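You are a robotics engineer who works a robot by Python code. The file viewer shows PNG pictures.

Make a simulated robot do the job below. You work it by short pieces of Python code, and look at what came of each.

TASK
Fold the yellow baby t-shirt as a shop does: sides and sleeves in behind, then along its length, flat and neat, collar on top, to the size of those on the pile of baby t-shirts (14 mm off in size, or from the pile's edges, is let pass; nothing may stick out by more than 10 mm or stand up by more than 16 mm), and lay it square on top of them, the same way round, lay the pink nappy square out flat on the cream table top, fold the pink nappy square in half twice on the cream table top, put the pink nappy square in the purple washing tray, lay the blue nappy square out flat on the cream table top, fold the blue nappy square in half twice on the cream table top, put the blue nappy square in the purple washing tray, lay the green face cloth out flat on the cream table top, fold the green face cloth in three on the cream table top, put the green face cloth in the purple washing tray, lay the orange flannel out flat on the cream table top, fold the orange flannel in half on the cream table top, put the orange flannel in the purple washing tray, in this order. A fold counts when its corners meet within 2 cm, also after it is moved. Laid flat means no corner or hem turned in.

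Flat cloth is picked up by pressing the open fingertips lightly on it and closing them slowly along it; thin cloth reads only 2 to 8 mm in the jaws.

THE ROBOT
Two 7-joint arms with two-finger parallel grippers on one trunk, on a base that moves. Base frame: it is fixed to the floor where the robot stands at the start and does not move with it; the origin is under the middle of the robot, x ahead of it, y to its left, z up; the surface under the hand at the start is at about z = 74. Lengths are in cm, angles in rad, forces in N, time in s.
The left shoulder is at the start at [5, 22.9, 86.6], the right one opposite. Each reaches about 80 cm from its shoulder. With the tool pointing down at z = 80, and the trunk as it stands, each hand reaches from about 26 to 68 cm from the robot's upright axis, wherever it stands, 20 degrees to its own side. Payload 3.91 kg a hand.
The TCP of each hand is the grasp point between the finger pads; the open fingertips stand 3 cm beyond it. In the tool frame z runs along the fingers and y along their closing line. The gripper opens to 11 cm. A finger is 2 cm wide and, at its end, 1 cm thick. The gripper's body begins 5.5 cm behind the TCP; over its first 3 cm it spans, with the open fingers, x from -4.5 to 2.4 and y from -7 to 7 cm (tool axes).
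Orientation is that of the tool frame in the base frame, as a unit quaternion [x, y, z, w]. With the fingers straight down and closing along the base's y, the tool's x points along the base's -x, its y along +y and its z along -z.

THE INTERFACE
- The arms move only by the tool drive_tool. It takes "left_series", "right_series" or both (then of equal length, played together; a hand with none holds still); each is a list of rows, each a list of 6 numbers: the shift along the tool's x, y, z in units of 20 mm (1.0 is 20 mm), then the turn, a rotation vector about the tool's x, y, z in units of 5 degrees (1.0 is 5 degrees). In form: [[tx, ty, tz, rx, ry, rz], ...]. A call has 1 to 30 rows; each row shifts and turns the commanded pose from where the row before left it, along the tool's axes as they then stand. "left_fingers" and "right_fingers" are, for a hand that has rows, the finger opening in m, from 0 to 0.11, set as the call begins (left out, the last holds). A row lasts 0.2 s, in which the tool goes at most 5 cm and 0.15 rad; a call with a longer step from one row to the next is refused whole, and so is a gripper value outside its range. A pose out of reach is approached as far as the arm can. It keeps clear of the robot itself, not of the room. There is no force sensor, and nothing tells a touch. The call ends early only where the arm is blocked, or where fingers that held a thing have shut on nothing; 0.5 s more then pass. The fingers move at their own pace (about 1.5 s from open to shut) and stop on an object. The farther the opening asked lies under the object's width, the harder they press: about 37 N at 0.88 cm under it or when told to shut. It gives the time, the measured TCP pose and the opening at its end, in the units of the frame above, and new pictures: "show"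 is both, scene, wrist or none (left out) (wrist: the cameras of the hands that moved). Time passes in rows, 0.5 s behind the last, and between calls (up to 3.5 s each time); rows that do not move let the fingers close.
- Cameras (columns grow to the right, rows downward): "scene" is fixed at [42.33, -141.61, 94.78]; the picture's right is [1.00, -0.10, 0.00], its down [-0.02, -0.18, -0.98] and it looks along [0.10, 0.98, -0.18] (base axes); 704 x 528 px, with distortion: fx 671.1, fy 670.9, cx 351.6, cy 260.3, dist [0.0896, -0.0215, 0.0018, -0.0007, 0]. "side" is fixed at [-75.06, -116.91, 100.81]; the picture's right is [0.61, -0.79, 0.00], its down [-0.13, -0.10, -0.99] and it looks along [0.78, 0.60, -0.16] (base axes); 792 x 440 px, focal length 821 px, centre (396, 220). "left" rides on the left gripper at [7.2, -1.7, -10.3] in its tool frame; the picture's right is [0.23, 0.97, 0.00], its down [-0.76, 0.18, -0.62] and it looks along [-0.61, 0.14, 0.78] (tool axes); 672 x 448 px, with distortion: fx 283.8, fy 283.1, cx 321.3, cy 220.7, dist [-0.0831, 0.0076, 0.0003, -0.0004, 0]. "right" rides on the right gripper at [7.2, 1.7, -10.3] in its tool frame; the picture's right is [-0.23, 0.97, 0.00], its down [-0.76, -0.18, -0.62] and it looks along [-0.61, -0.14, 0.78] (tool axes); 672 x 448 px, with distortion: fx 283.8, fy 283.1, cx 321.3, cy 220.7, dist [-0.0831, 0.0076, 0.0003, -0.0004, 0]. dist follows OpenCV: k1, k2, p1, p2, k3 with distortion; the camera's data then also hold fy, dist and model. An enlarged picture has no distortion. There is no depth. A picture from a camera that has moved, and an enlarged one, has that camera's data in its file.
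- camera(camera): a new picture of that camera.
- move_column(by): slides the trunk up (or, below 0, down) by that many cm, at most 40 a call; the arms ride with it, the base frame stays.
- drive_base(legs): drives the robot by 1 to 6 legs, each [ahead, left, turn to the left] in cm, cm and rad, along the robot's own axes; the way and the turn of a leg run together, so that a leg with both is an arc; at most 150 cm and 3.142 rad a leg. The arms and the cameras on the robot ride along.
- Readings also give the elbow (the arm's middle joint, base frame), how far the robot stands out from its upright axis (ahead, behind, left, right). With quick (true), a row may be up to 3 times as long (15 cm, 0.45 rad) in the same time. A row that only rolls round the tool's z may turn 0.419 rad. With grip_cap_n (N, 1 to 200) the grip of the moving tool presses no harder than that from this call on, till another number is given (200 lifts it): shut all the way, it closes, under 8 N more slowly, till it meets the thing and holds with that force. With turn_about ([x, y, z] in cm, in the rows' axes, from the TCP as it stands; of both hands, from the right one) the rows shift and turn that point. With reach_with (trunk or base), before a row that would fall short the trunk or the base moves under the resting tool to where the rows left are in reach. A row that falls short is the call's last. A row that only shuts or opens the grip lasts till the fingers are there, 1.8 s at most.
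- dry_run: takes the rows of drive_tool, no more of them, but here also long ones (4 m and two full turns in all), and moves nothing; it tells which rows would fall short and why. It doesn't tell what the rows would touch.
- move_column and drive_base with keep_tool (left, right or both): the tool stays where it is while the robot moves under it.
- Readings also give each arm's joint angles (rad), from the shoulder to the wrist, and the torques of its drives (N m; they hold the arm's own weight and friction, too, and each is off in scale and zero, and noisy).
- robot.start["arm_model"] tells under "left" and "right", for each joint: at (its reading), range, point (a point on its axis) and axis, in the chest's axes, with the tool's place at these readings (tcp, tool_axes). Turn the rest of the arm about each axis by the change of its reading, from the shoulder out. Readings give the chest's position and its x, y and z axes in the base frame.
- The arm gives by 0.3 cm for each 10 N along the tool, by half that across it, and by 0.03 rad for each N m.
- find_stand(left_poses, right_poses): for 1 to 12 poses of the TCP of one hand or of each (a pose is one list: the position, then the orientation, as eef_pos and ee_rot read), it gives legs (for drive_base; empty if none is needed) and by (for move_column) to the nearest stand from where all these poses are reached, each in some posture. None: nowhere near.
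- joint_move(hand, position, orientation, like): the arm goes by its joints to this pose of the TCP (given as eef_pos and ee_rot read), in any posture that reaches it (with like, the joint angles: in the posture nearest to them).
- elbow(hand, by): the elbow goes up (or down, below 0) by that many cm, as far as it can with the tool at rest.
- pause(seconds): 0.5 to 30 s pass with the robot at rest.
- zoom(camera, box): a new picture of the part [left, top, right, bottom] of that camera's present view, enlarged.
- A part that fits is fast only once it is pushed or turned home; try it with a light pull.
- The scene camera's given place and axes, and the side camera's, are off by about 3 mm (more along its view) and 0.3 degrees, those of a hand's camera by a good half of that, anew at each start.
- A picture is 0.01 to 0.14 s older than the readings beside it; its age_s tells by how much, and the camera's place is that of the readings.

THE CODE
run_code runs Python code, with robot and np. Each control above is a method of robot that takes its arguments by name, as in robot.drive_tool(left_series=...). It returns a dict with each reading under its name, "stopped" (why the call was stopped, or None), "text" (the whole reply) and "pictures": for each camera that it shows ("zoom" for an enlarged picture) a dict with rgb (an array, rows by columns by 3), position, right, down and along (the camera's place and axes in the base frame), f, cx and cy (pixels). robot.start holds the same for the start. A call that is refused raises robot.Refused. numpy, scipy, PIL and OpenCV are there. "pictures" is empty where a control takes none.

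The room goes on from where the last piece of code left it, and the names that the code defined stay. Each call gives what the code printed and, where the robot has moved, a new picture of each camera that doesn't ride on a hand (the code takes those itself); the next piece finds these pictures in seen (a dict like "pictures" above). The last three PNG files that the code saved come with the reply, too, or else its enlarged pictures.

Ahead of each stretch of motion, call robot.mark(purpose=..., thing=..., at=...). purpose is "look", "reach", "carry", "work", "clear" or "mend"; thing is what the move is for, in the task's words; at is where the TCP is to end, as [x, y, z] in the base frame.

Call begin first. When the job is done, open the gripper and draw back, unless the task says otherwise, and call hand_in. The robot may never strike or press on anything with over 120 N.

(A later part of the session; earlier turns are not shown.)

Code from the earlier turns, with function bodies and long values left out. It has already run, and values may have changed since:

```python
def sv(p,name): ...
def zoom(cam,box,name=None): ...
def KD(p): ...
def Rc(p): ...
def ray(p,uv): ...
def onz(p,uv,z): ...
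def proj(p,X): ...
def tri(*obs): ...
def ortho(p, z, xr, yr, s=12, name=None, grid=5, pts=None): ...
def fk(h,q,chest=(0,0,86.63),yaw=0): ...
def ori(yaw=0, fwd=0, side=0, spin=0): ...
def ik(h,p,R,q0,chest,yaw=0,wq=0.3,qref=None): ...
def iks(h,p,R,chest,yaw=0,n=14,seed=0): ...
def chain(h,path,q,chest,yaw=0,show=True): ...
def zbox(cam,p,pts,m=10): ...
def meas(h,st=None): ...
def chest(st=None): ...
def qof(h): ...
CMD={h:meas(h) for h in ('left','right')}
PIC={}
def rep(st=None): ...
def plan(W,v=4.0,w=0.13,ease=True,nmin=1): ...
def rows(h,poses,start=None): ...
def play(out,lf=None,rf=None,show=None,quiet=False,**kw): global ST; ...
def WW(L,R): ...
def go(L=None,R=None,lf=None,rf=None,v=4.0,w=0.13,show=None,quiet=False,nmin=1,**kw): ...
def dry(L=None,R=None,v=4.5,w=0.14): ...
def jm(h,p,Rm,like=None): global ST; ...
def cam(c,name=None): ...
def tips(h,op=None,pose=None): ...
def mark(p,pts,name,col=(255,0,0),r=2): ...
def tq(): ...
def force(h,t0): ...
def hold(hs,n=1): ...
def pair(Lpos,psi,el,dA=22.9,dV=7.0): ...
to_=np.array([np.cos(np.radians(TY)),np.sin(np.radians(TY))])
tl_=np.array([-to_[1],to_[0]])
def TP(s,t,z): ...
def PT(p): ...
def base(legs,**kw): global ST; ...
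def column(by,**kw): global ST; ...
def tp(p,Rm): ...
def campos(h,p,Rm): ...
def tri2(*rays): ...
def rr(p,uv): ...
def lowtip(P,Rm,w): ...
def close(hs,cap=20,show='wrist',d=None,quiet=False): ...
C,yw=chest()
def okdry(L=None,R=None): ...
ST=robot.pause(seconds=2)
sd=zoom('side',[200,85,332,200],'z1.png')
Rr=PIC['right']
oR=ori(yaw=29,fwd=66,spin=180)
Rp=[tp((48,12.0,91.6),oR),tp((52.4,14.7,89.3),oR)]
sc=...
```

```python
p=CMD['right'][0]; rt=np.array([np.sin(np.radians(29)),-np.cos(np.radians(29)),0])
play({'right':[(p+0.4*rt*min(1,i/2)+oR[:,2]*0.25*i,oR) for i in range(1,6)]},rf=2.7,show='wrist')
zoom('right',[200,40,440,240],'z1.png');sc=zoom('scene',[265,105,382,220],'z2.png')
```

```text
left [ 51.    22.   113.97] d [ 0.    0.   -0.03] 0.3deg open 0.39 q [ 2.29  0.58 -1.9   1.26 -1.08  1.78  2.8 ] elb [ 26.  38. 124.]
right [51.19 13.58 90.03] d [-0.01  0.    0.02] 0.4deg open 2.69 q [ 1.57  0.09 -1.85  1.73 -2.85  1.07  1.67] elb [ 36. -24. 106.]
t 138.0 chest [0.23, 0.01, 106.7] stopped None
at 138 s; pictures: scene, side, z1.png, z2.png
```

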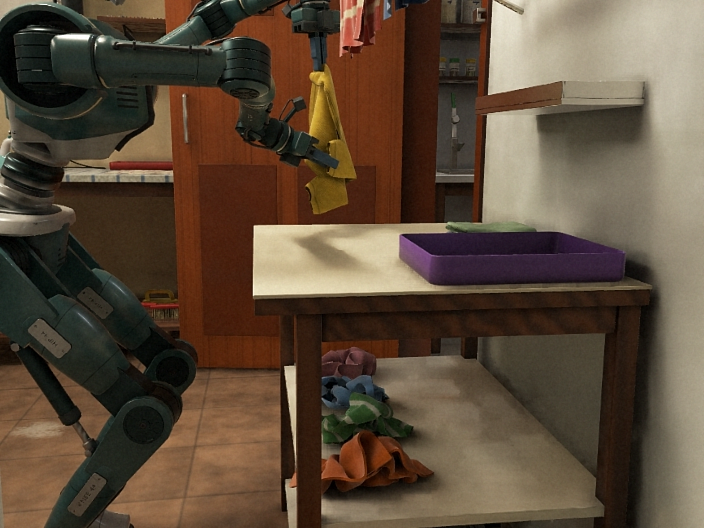

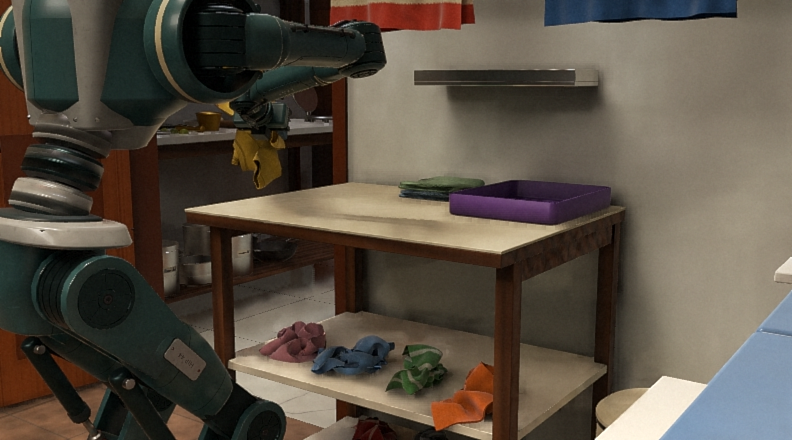

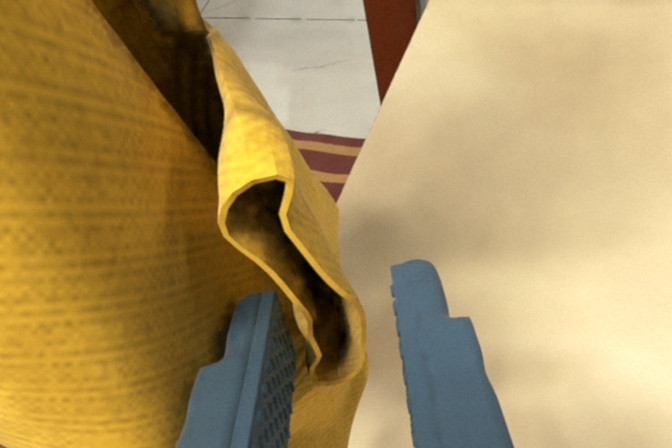

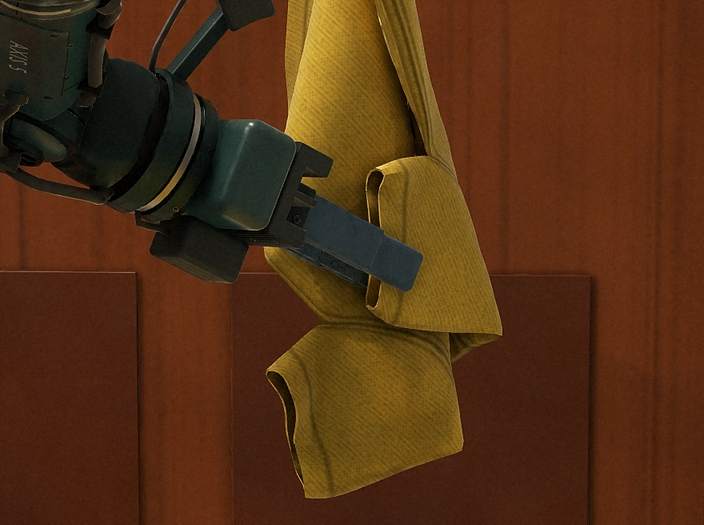

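```python
close(['right'],cap=200,show=None)
Lp=[tp((45,21,108.5),ori(spin=292,fwd=3)),tp((37,18,105.5),ori(spin=276)),tp((31,16,105),ori(spin=266))]
Rp=[tp((48,5,91),ori(yaw=48,fwd=55,spin=180)),tp((39,-4.5,99),ori(yaw=72,fwd=25,spin=180)),tp((32,-7.3,112.5),ori(yaw=92,fwd=-12,spin=180))]
if ST['right_opening']>0.1 and okdry(Lp,Rp):
    robot.mark(purpose='work',thing='yellow baby t-shirt',at=[32,-7,115.5])
    go(Lp,Rp,v=2.5,w=0.09,show='wrist')
    sv(PIC['left'],'l.png');sv(PIC['right'],'r.png');sd=zoom('side',[150,0,400,240],'z1.png')
```

```text
left [ 51.01  22.   113.95] d [ 0.01  0.   -0.05] 0.3deg open 0.39 q [ 2.29  0.58 -1.9   1.26 -1.08  1.78  2.8 ] elb [ 26.  38. 124.]
right [51.2  13.55 90.01] d [ 0.   -0.03 -0.  ] 0.2deg open 0.25 q [ 1.57  0.09 -1.85  1.73 -2.85  1.07  1.67] elb [ 36. -24. 106.]
t 139.4 chest [0.2, -0.01, 106.69] stopped None
left [ 30.98  15.99 107.98] d [-0.02 -0.01 -0.02] 0.2deg open 0.36 q [ 2.38  0.82 -1.73  2.12 -0.88  1.66  2.79] elb [ 21.  44. 123.]
right [ 32.02  -6.7  115.41] d [ 0.04 -0.02 -0.02] 0.4deg open 0.25 q [ 2.58  0.32 -1.83  1.71 -0.7   1.78 -0.35] elb [ 22. -31. 132.]
t 145.3 chest [0.22, 0.0, 106.8] stopped None
at 146 s; pictures: scene, side, l.png, r.png, z1.png
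```

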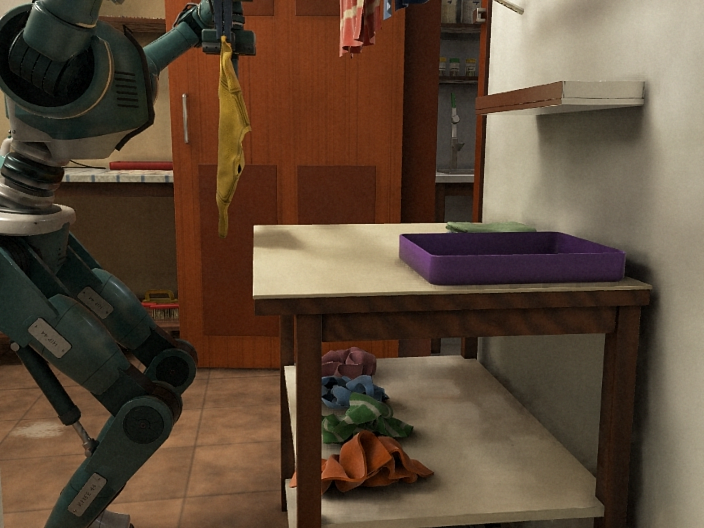

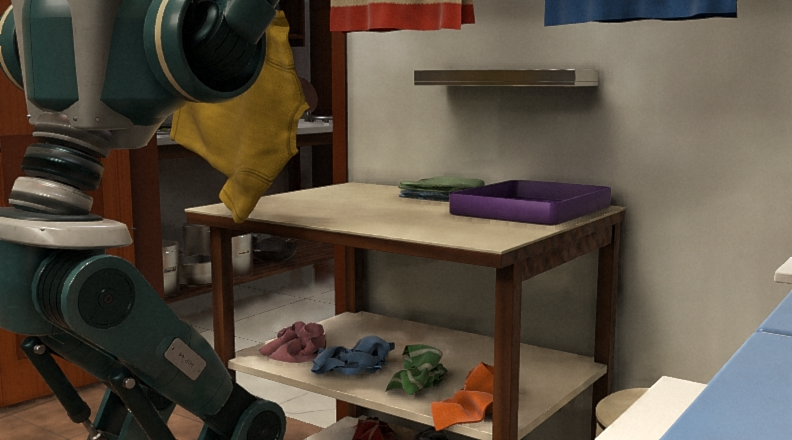

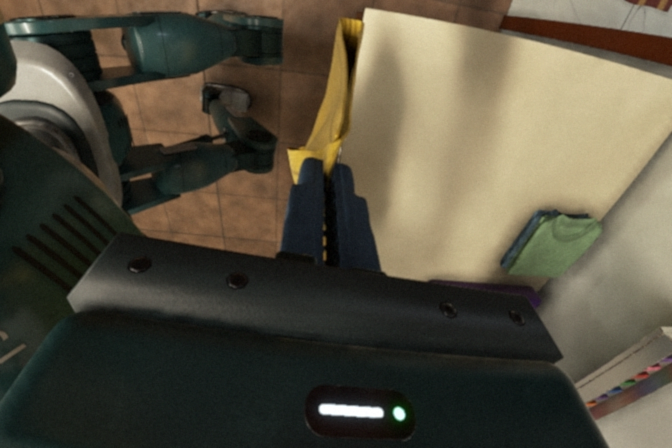

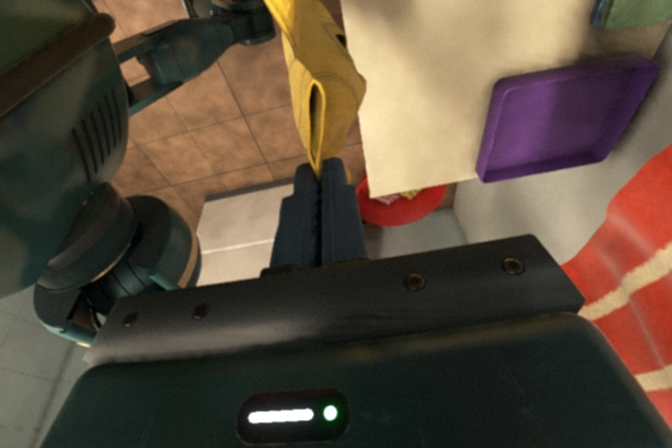

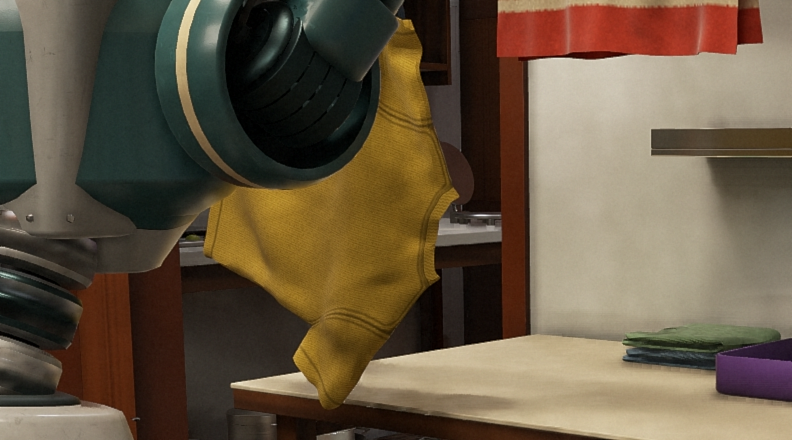

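```python
def onx(p,uv,x):
    d=ray(p,uv)[0];o=np.array(p['position']);return (o+d*(x-o[0])/d[0]).round(1)
for n,uv,x in (('hem low',(205,255),33),('underarm',(310,325),32),('tip',(333,408),32),('collar up',(458,197),35),('collar low',(440,282),34),('shoulder up',(432,120),33)): print(n,onx(sd,uv,x))
sc=zoom('scene',[150,20,330,250],'z2.png');zoom('left',[250,0,420,200],'z1.png');
```

```text
hem low [33.  24.8 89.5]
underarm [32.   6.2 82.8]
tip [32.   3.  74.2]
collar up [ 35.  -12.9  96.6]
collar low [ 34.  -11.1  88.2]
shoulder up [ 33.  -11.5 104.1]
at 146 s; pictures: z2.png, z1.png
```

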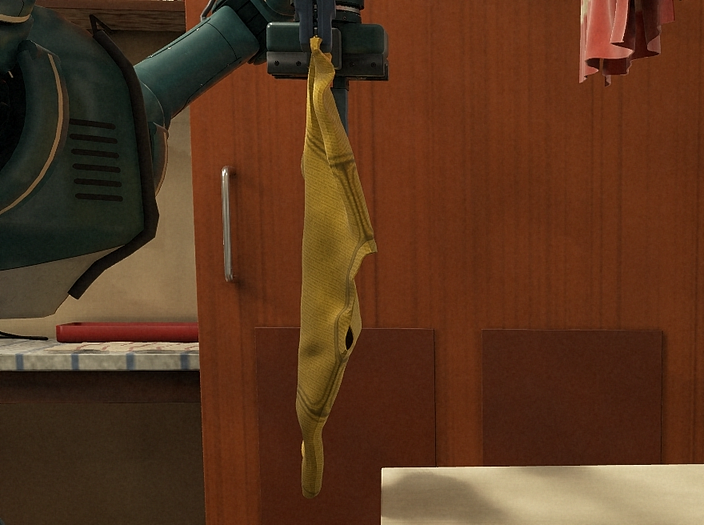

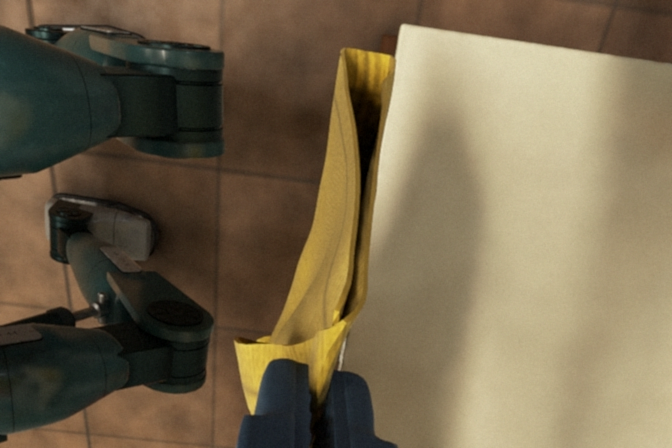

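```python
def pair2(Lt,el,dA=22.2,dV=13.2):
    Lt=np.array(Lt,float); a=np.r_[-tl_,0]; o=np.r_[to_*np.cos(np.radians(el)),np.sin(np.radians(el))]
    return Lt,Lt+dA*a+dV*o
Lp=[];Rp=[]
for Lq,el,f in (((31,16,92),88,0),((34,16,82),70,0),((39,16,78.3),25,-8),((49,16,76.6),9,-12)):
    l,r=pair2(Lq,el); Lp.append(tp(l,ori(spin=270,fwd=f))); Rp.append(tp(r,ori(spin=272,side=-12))); print(l,r.round(1))
if okdry(Lp,Rp):
    robot.mark(purpose='work',thing='yellow baby t-shirt',at=[62,16,79.6])
    go(Lp,Rp,v=[3.5,3,2.5,2.2])
    base([[10,0,0]])
    zoom('side',[170,130,470,260],'z1.png');cam('left','l.png');cam('right','r.png')
```

```text
[31. 16. 92.] [ 32.4  -6.2 105.2]
[34. 16. 82.] [39.4 -6.  94.4]
[39.  16.  78.3] [51.9 -5.7 83.9]
[49.  16.  76.6] [63.  -5.6 78.7]
right hand would fall short: row 14 (row 14: the arm is stretched; short by 1.1 cm and 0.0 rad; no clear posture reaches the last pose from here; it does with the base 10.0 cm ahead and 0.0 to the left; it does with the tool turned by [0.384, -0.349, 0.07] rad about the base axes; with reach_with the robot looks for a place from which the rows are in reach)
at 146 s; pictures: scene, side
```

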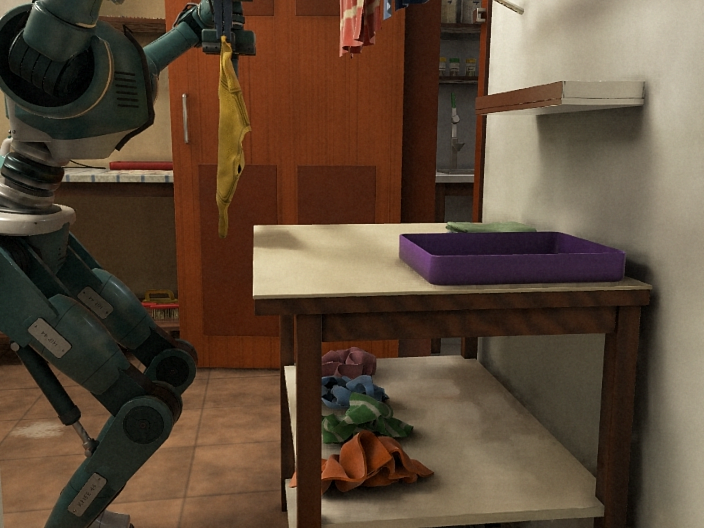

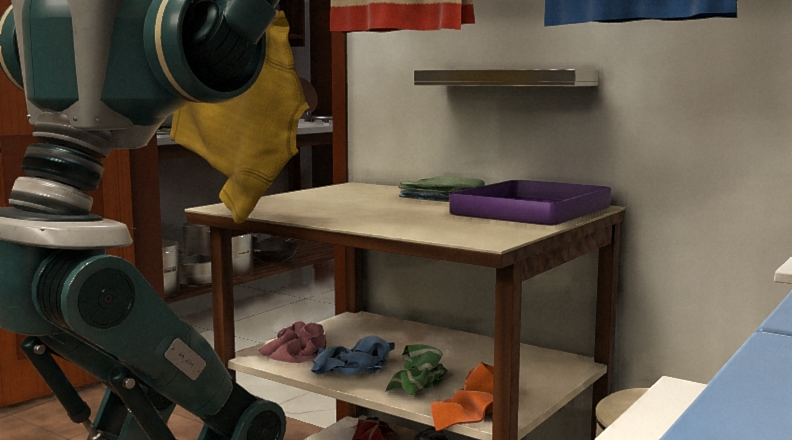

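```python
Lp=[];Rp=[]
for Lq,el,f,fr in (((31,16,92),88,0,0),((34,16,82),70,0,0),((39,16,78.3),25,-8,7),((49,16,76.6),10,-12,16)):
    l,r=pair2(Lq,el); Lp.append(tp(l,ori(spin=270,fwd=f))); Rp.append(tp(r,ori(spin=272,side=-10,fwd=fr)))
if okdry(Lp,Rp):
    robot.mark(purpose='work',thing='yellow baby t-shirt',at=[62,16,79.6])
    go(Lp,Rp,v=[3.5,3,2.5,2.2])
    base([[10,0,0]])
    zoom('side',[170,130,470,260],'z1.png');cam('left','l.png');cam('right','r.png')
```

```text
left [49.59 15.98 79.49] d [-0.03 -0.02 -0.04] 0.2deg open 0.36 q [ 1.69  0.48 -2.04  1.38 -1.22  1.32  2.36] elb [ 33.  36. 109.]
right [62.13 -5.21 81.78] d [ 0.04 -0.07  0.05] 0.1deg open 0.25 q [ 1.73 -0.01 -2.21  0.94 -1.39  1.12 -0.69] elb [ 36. -21. 110.]
t 150.5 chest [0.21, -0.02, 106.72] stopped None
[10.54, -0.07, 0.002] [66.0, 30.0, 43.0, 30.0]
left [59.84 16.   79.52] d [0. 0. 0.] 0.0deg open 0.36 q [ 1.69  0.48 -2.05  1.38 -1.22  1.32  2.36] elb [ 44.  35. 109.]
right [72.34 -5.24 81.74] d [0. 0. 0.] 0.0deg open 0.25 q [ 1.73 -0.01 -2.21  0.95 -1.39  1.12 -0.68] elb [ 46. -21. 110.]
t 152.3 chest [10.44, -0.0, 106.71] stopped None
at 153 s; pictures: scene, side, z1.png, l.png, r.png
```

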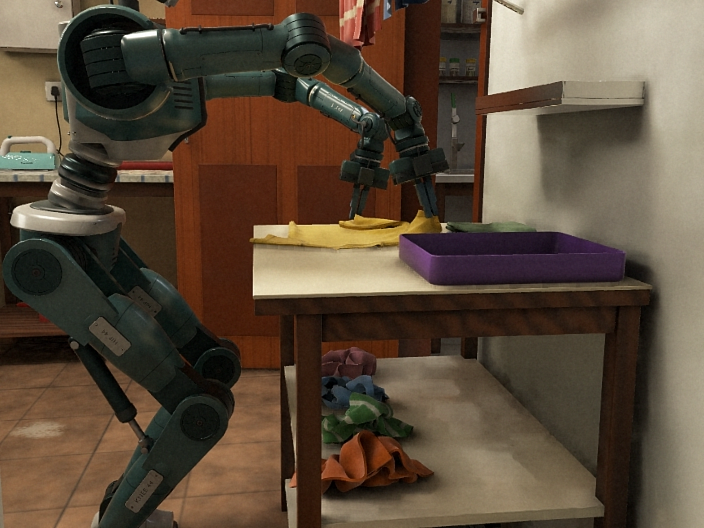

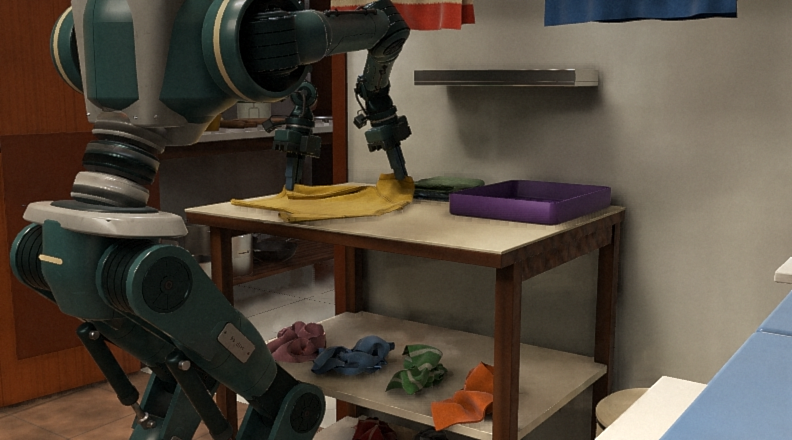

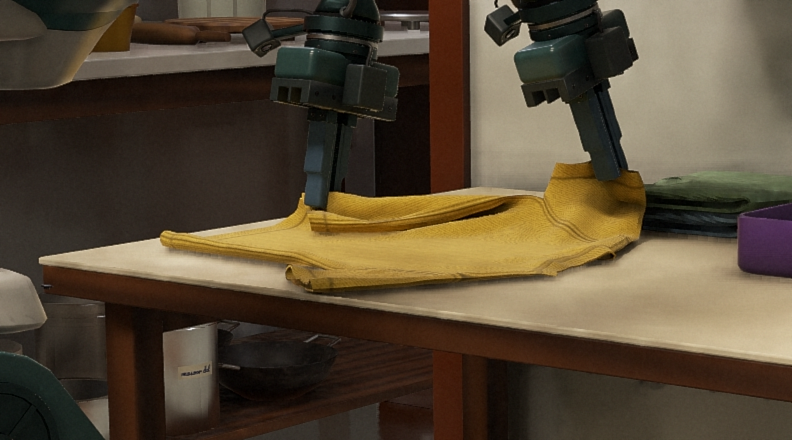

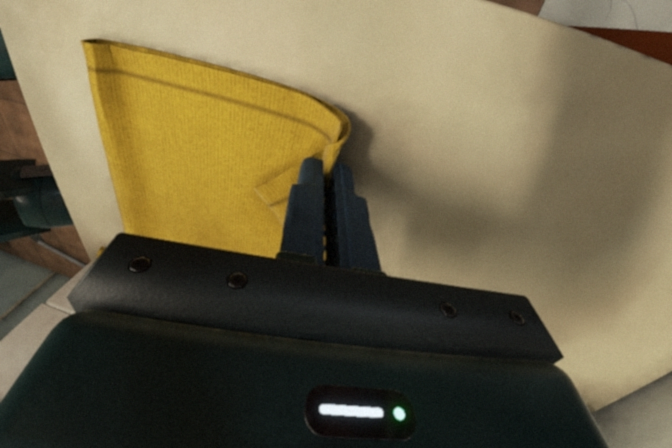

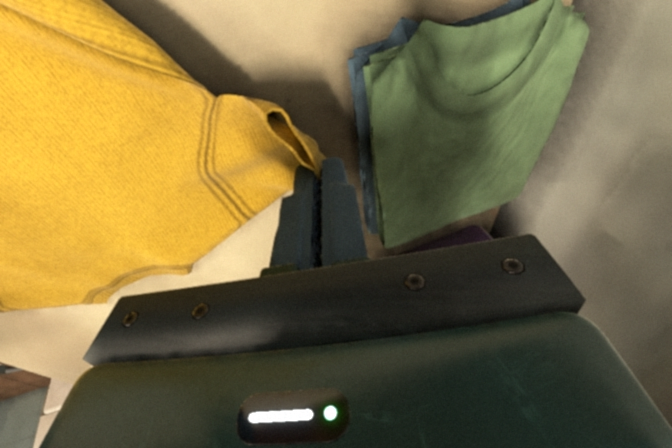

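```python
ortho(PIC['left'],74.6,(32,78),(-22,24),16,'a.png',grid=2);ortho(PIC['right'],74.6,(32,78),(-22,24),16,'b.png',grid=2)
zoom('left',[220,70,400,240],'z1.png');
```

```text
at 153 s; pictures: a.png, b.png, z1.png
```

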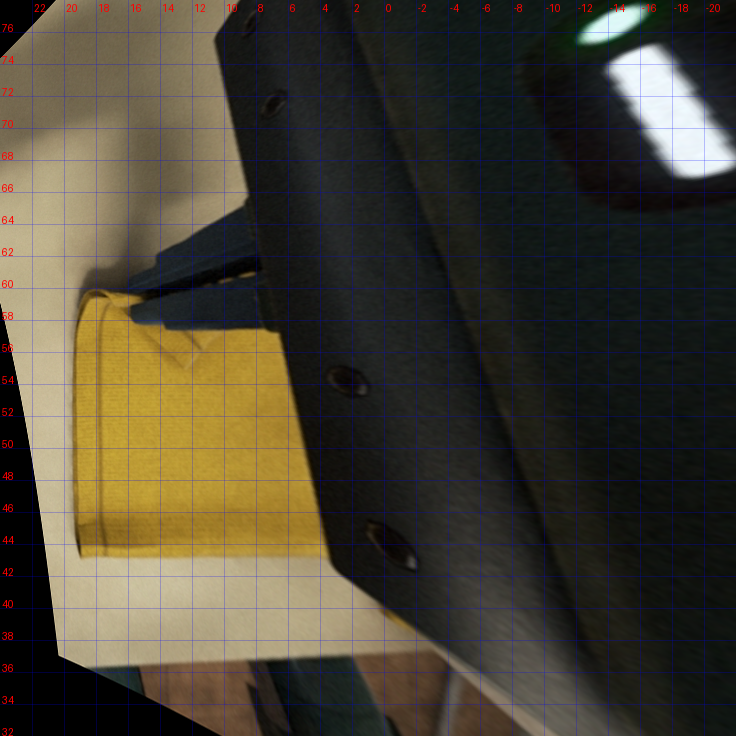

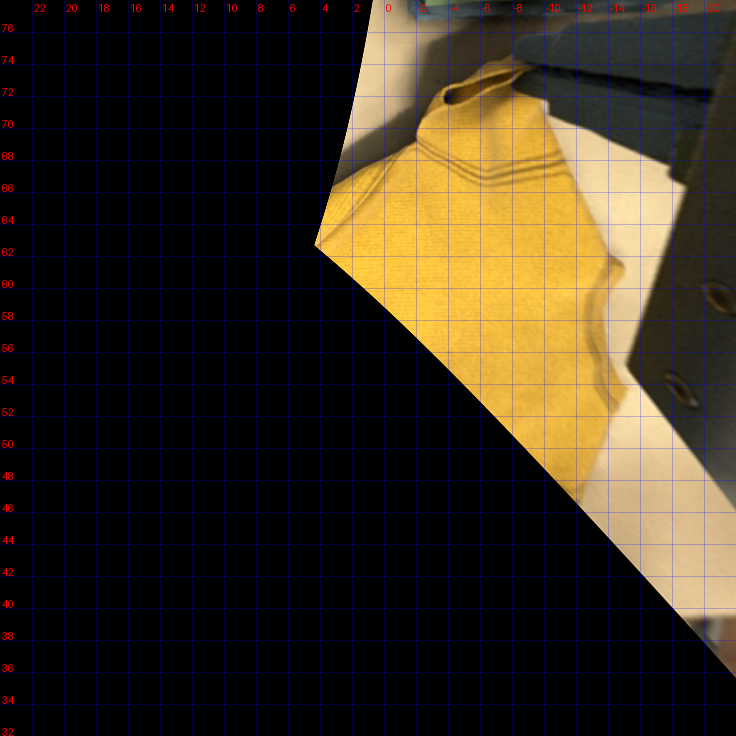

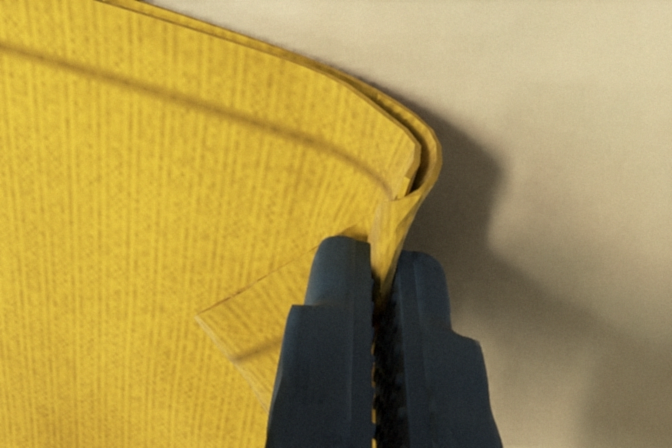

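```python
robot.mark(purpose='mend',thing='yellow baby t-shirt',at=[54,15,80])
play(hold(['left'],2),lf=3.5,quiet=True)
Lp=[tp((59.5,16,80),ori(spin=268,fwd=0)),tp((53,14.5,80.5),ori(spin=262,fwd=42))]
if okdry(Lp):
    go(Lp,v=2,show='wrist')
    lz=zoom('left',[200,40,440,240],'z1.png');sd=zoom('side',[230,160,380,225],'z2.png');sc=zoom('scene',[280,190,410,262],'z3.png')
```

```text
left [51.   14.49 82.79] d [ 0.01 -0.01  0.06] 0.3deg open 3.47 q [ 1.18  0.83 -1.59  2.39 -2.71  1.55  3.01] elb [36. 44. 98.]
right [72.34 -5.22 81.76] d [0.   0.02 0.02] 0.0deg open 0.25 q [ 1.72 -0.01 -2.2   0.95 -1.4   1.12 -0.68] elb [ 46. -21. 110.]
t 156.2 chest [10.45, -0.0, 106.76] stopped None
at 156 s; pictures: scene, side, z1.png, z2.png, z3.png
```

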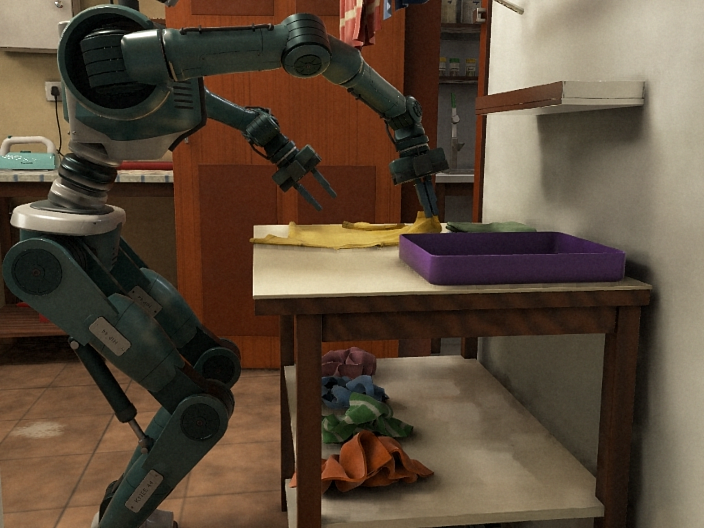

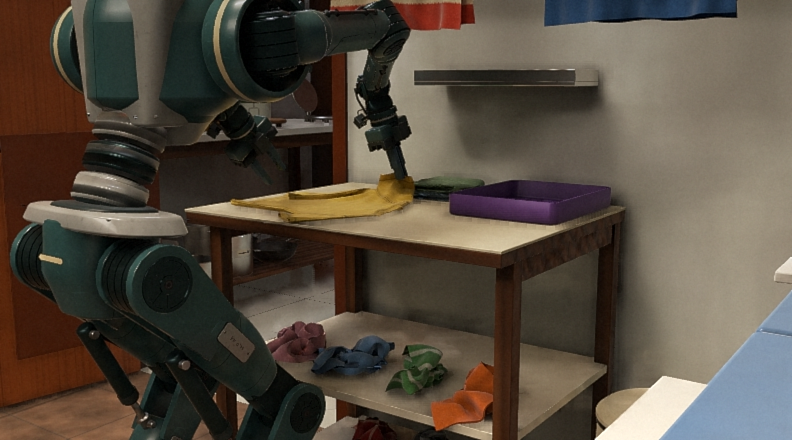

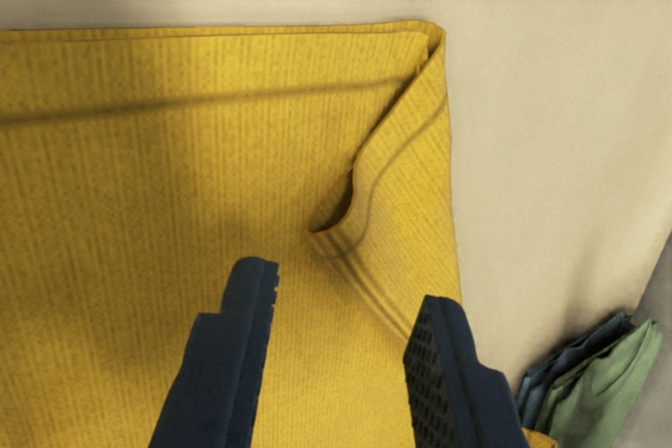

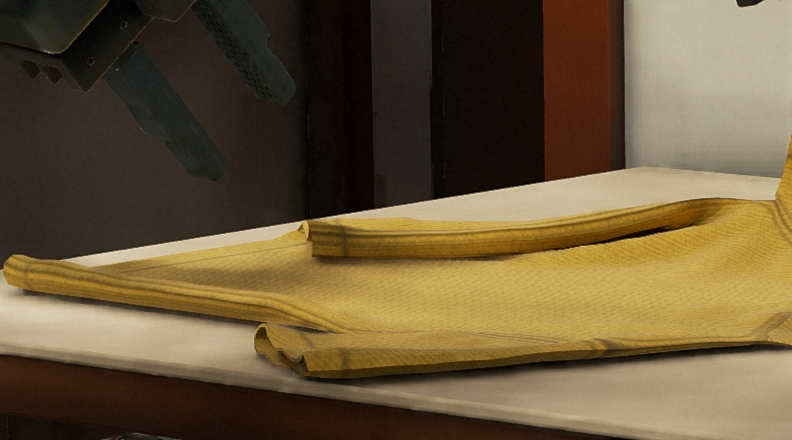

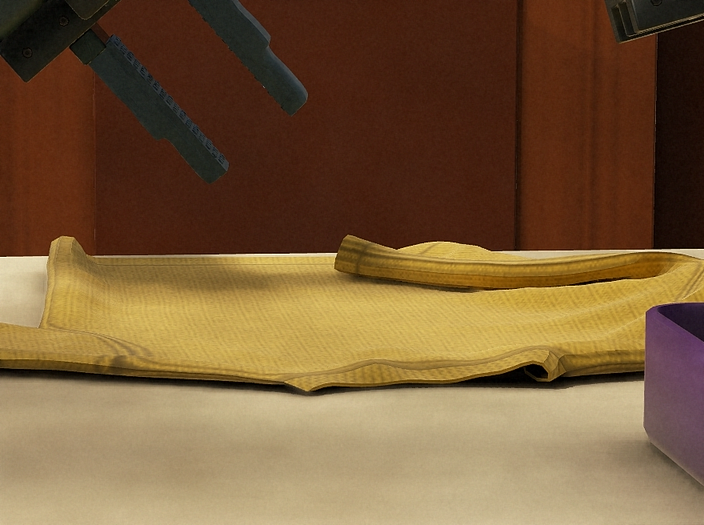

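```python
Xc=tri((lz,(312,234)),(sd,(313,238)),(sc,(341,253)));print(Xc)
print(onz(lz,(400,350),75.2),onz(lz,(443,25),74.8))
ortho(lz,75.2,(46,70),(2,22),30,'a.png',grid=2);
```

```text
(array([56.01, 13.81, 75.68]), [0.25, 0.33, 0.49])
[62.68570203  6.70650748 75.2       ] [62.23689692 19.65191465 74.8       ]
at 156 s; pictures: a.png
```

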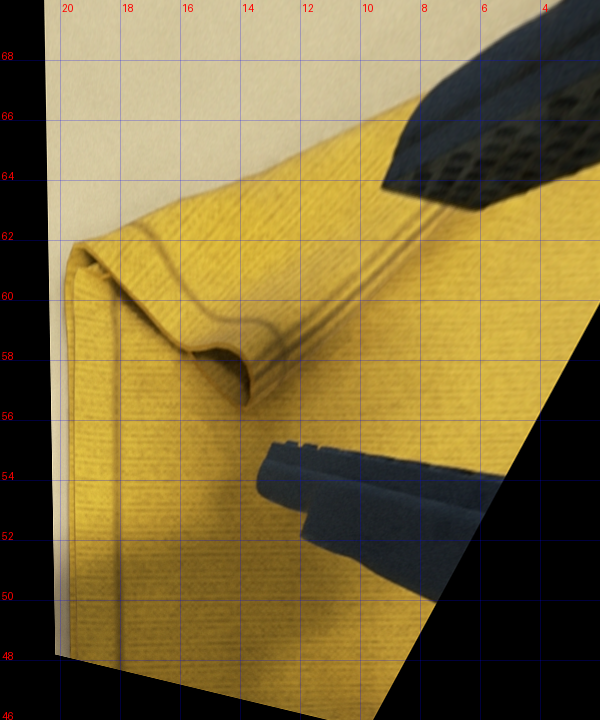

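```python
oL=ori(spin=297,fwd=3)
Lp=[tp((57.3,13.4,78.5),ori(spin=290,fwd=10)),tp((58.1,13.2,76.6),oL),tp((58.1,13.2,75.1),oL)]
if okdry(Lp):
    robot.mark(purpose='reach',thing='yellow baby t-shirt',at=[58,13.2,78.1])
    go(Lp,v=[2,1.2,0.7],lf=3.1,show='wrist')
    zoom('left',[220,80,420,240],'z1.png')
```

```text
left [57.95 13.17 78.09] d [ 0.01 -0.03 -0.01] 0.2deg open 3.08 q [ 0.96  0.51 -1.05  1.68 -2.13  1.76  3.01] elb [39. 37. 92.]
right [72.35 -5.21 81.74] d [0.01 0.03 0.  ] 0.2deg open 0.25 q [ 1.73 -0.01 -2.2   0.95 -1.4   1.12 -0.68] elb [ 46. -21. 110.]
t 158.6 chest [10.46, -0.0, 106.7] stopped None
at 159 s; pictures: scene, side, z1.png
```

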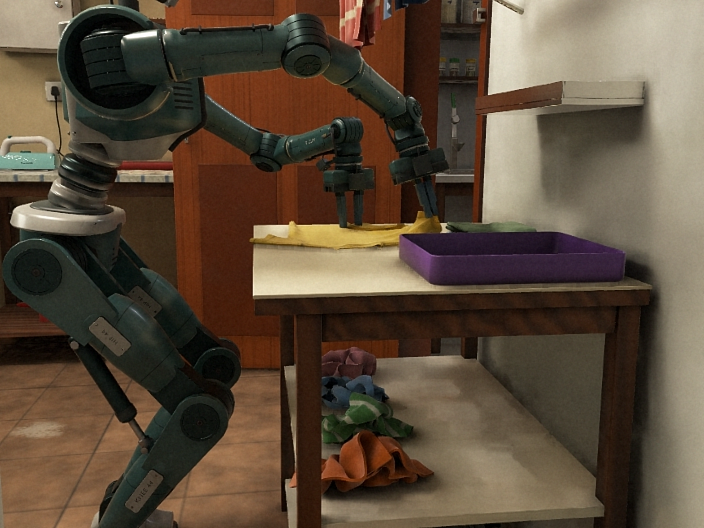

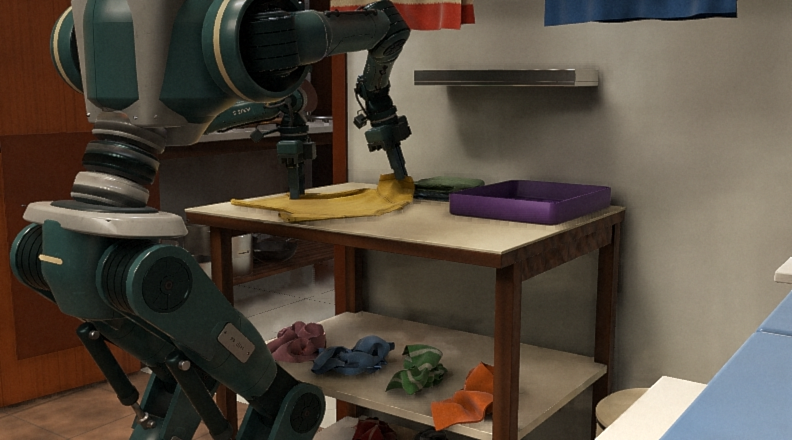

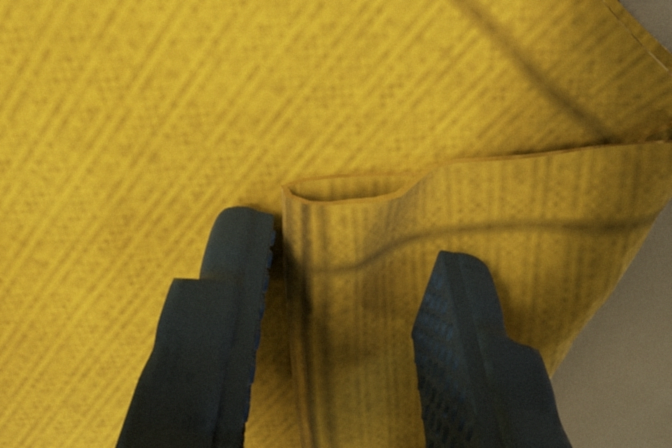

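```python
close(['left'],cap=20,d={'left':(0,0,-0.1)})
zoom('left',[220,80,420,240],'z1.png');sd=zoom('side',[230,160,380,225],'z2.png')
```

```text
left [57.99 13.2  78.  ] d [0.05 0.   0.  ] 0.2deg open 0.34 q [ 0.96  0.51 -1.05  1.68 -2.13  1.76  3.  ] elb [39. 37. 92.]
right [72.35 -5.22 81.75] d [0.01 0.02 0.01] 0.0deg open 0.25 q [ 1.73 -0.01 -2.2   0.95 -1.4   1.12 -0.68] elb [ 46. -21. 110.]
t 161.4 chest [10.46, -0.0, 106.71] stopped None
at 161 s; pictures: scene, side, z1.png, z2.png
```

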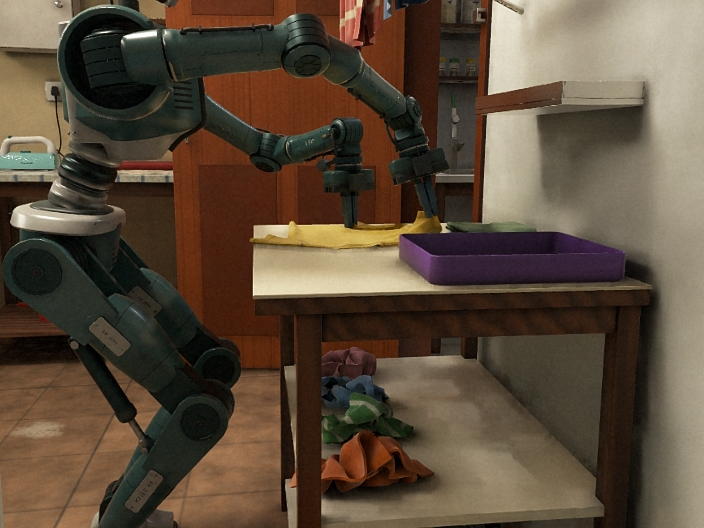

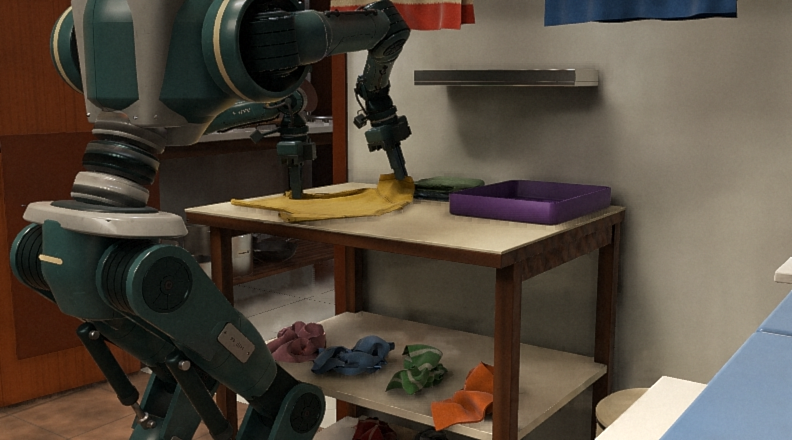

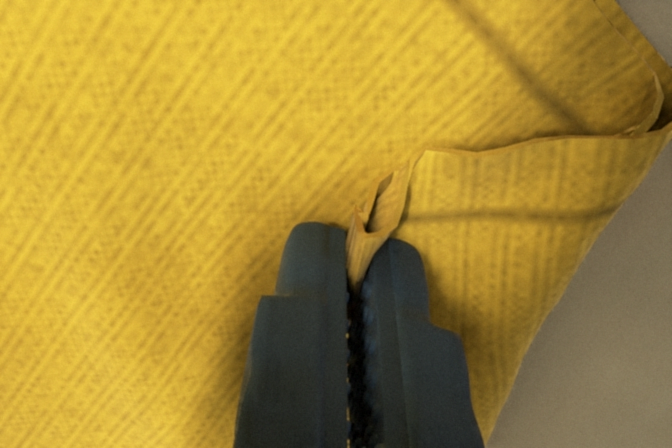

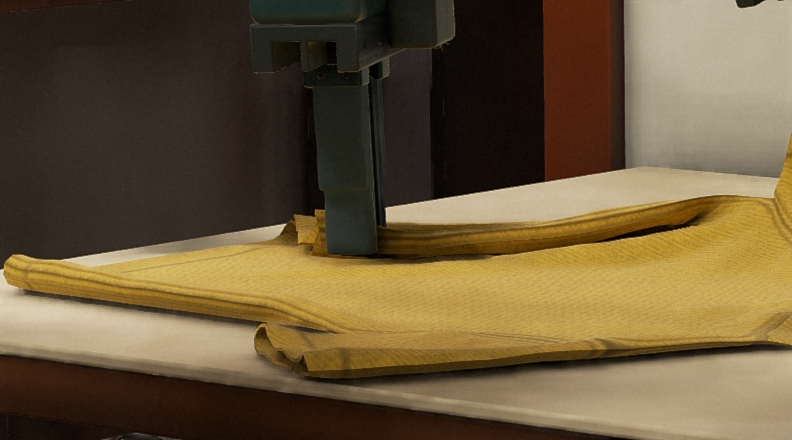

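```python
def elbow(h,by):
    global ST
    ST=robot.elbow(hand=h,by=by); rep()
robot.mark(purpose='work',thing='yellow baby t-shirt',at=[52,-5.4,78.7])
elbow('right',-7)
Lp=[tp((62,15.5,78),ori(spin=278,fwd=3)),tp((65,17.7,78.6),ori(spin=258,fwd=5)),tp((62.8,17.7,78.3),ori(spin=256,fwd=20)),tp((60.3,17.7,76.3),ori(spin=256,fwd=33))]
Rp=[tp((71,-5.5,81),ori(spin=272,side=-10,fwd=17)),tp((66,-5.4,83.5),ori(spin=272,side=-10,fwd=20)),tp((59.5,-5.4,82.5),ori(spin=272,side=-10,fwd=28)),tp((53.7,-5.4,76.4),ori(spin=272,side=-10,fwd=38))]
if okdry(Lp,Rp):
    go(Lp,Rp,v=1.8,w=0.1,show='wrist')
    ortho(PIC['left'],75.1,(36,72),(-20,24),17,'a.png',grid=2);ortho(PIC['right'],75.1,(36,72),(-20,24),17,'b.png',grid=2)
    sd=zoom('side',[225,160,425,235],'z1.png')
```

```text
left [58.   13.2  77.97] d [ 0.06  0.   -0.03] 0.2deg open 0.34 q [ 0.96  0.51 -1.06  1.68 -2.13  1.75  3.  ] elb [39. 37. 92.]
right [72.37 -5.23 81.7 ] d [ 0.03  0.01 -0.04] 0.2deg open 0.25 q [ 1.47  0.08 -1.64  0.94 -1.94  1.4  -0.71] elb [ 46. -23. 104.]
t 162.7 chest [10.48, -0.02, 106.81] stopped None
left [58.67 17.68 78.75] d [ 0.   -0.02 -0.07] 0.1deg open 0.34 q [ 0.88  0.8  -1.17  2.04 -2.56  1.41  2.46] elb [34. 44. 93.]
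right [51.81 -4.93 78.67] d [-0.04  0.06 -0.06] 0.3deg open 0.25 q [ 1.4   0.33 -1.88  2.07 -2.5   1.65  0.18] elb [ 45. -31. 101.]
t 166.8 chest [10.49, 0.01, 106.73] stopped None
at 167 s; pictures: scene, side, a.png, b.png, z1.png
```

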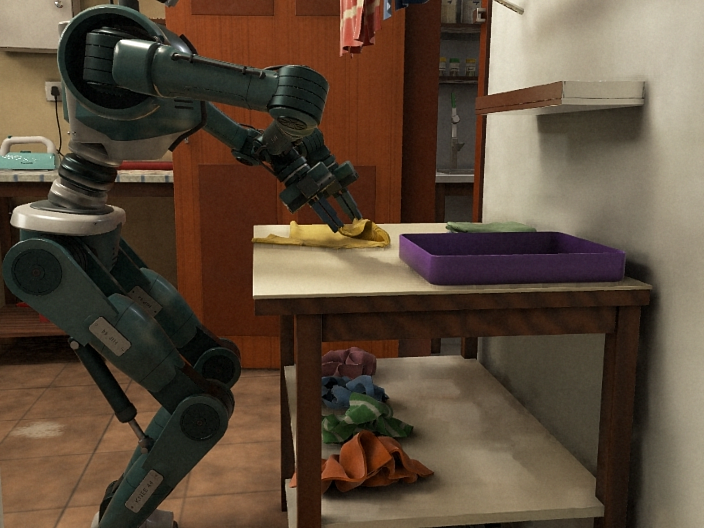

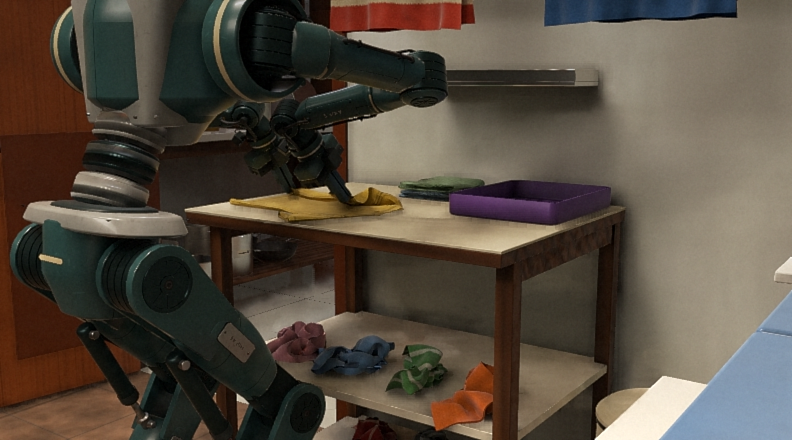

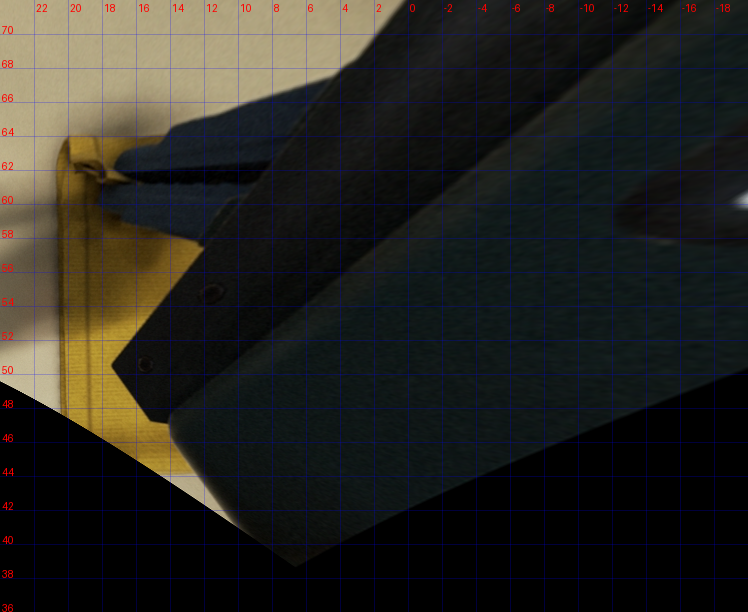

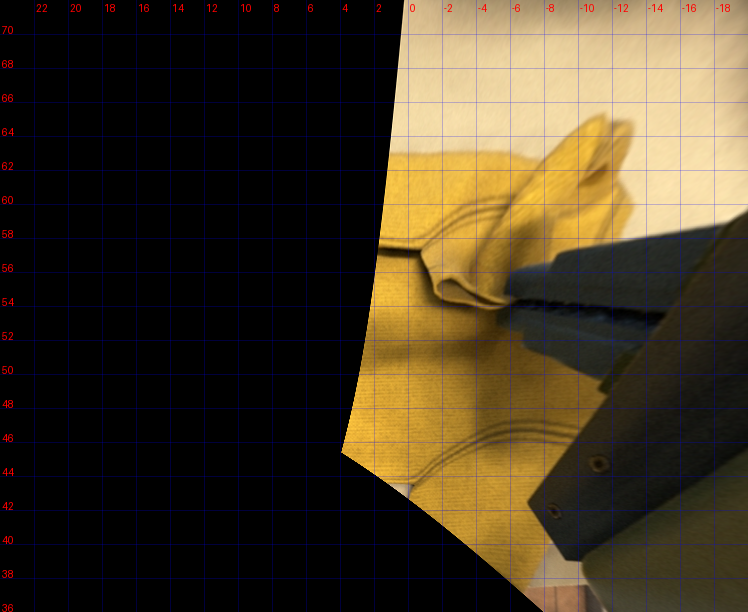

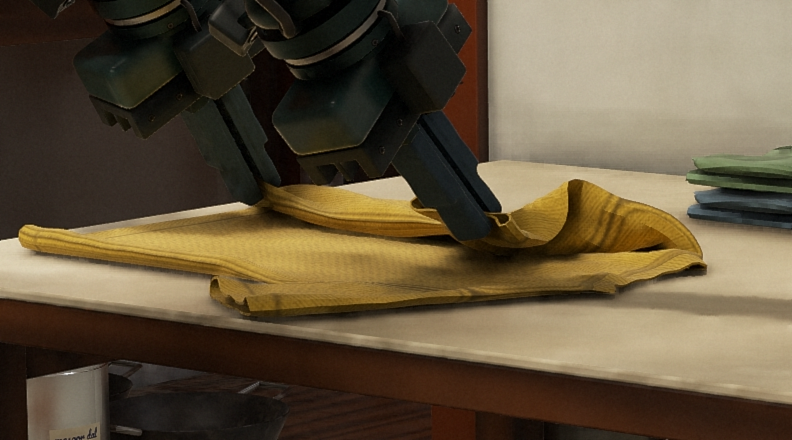

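```python
oR=ori(yaw=-28,spin=280,side=-8,fwd=36);oL=CMD['left'][1]
Lp=[tp((60.3,17.9,76.2),oL)];Rp=[tp((54.4,-5.0,76.2),oR)]
if okdry(Lp,Rp):
    go(Lp,Rp,v=1,w=0.1,quiet=True)
    robot.mark(purpose='clear',thing='yellow baby t-shirt',at=[50,-4,84])
    play({'left':[tp((60.1,17.9,76.5),oL)]*2,'right':[tp((54.2,-5.0,76.4),oR)]*2},lf=2.2,rf=2.2,quiet=True)
    go([tp((57.6,17.9,78.6),oL),tp((54,17,82),ori(spin=265,fwd=5))],[tp((52,-3.9,78.4),oR),tp((52,-4,82),ori(spin=270,fwd=0))],v=1.8,show='wrist')
    ortho(PIC['left'],75.1,(34,72),(-20,24),17,'a.png',grid=2);ortho(PIC['right'],75.1,(34,72),(-20,24),17,'b.png',grid=2)
    sd=zoom('side',[225,160,425,235],'z1.png')
```

```text
left [53.76 17.   85.  ] d [0.02 0.   0.01] 0.3deg open 2.24 q [ 1.03  0.7  -1.    1.96 -1.97  1.84  2.56] elb [37. 42. 95.]
right [51.95 -3.98 85.03] d [-0.05  0.02  0.03] 0.2deg open 2.24 q [ 1.56  0.4  -1.65  1.8  -1.6   1.49 -0.17] elb [ 45. -33. 106.]
t 171.7 chest [10.45, 0.01, 106.96] stopped None
at 172 s; pictures: scene, side, a.png, b.png, z1.png
```

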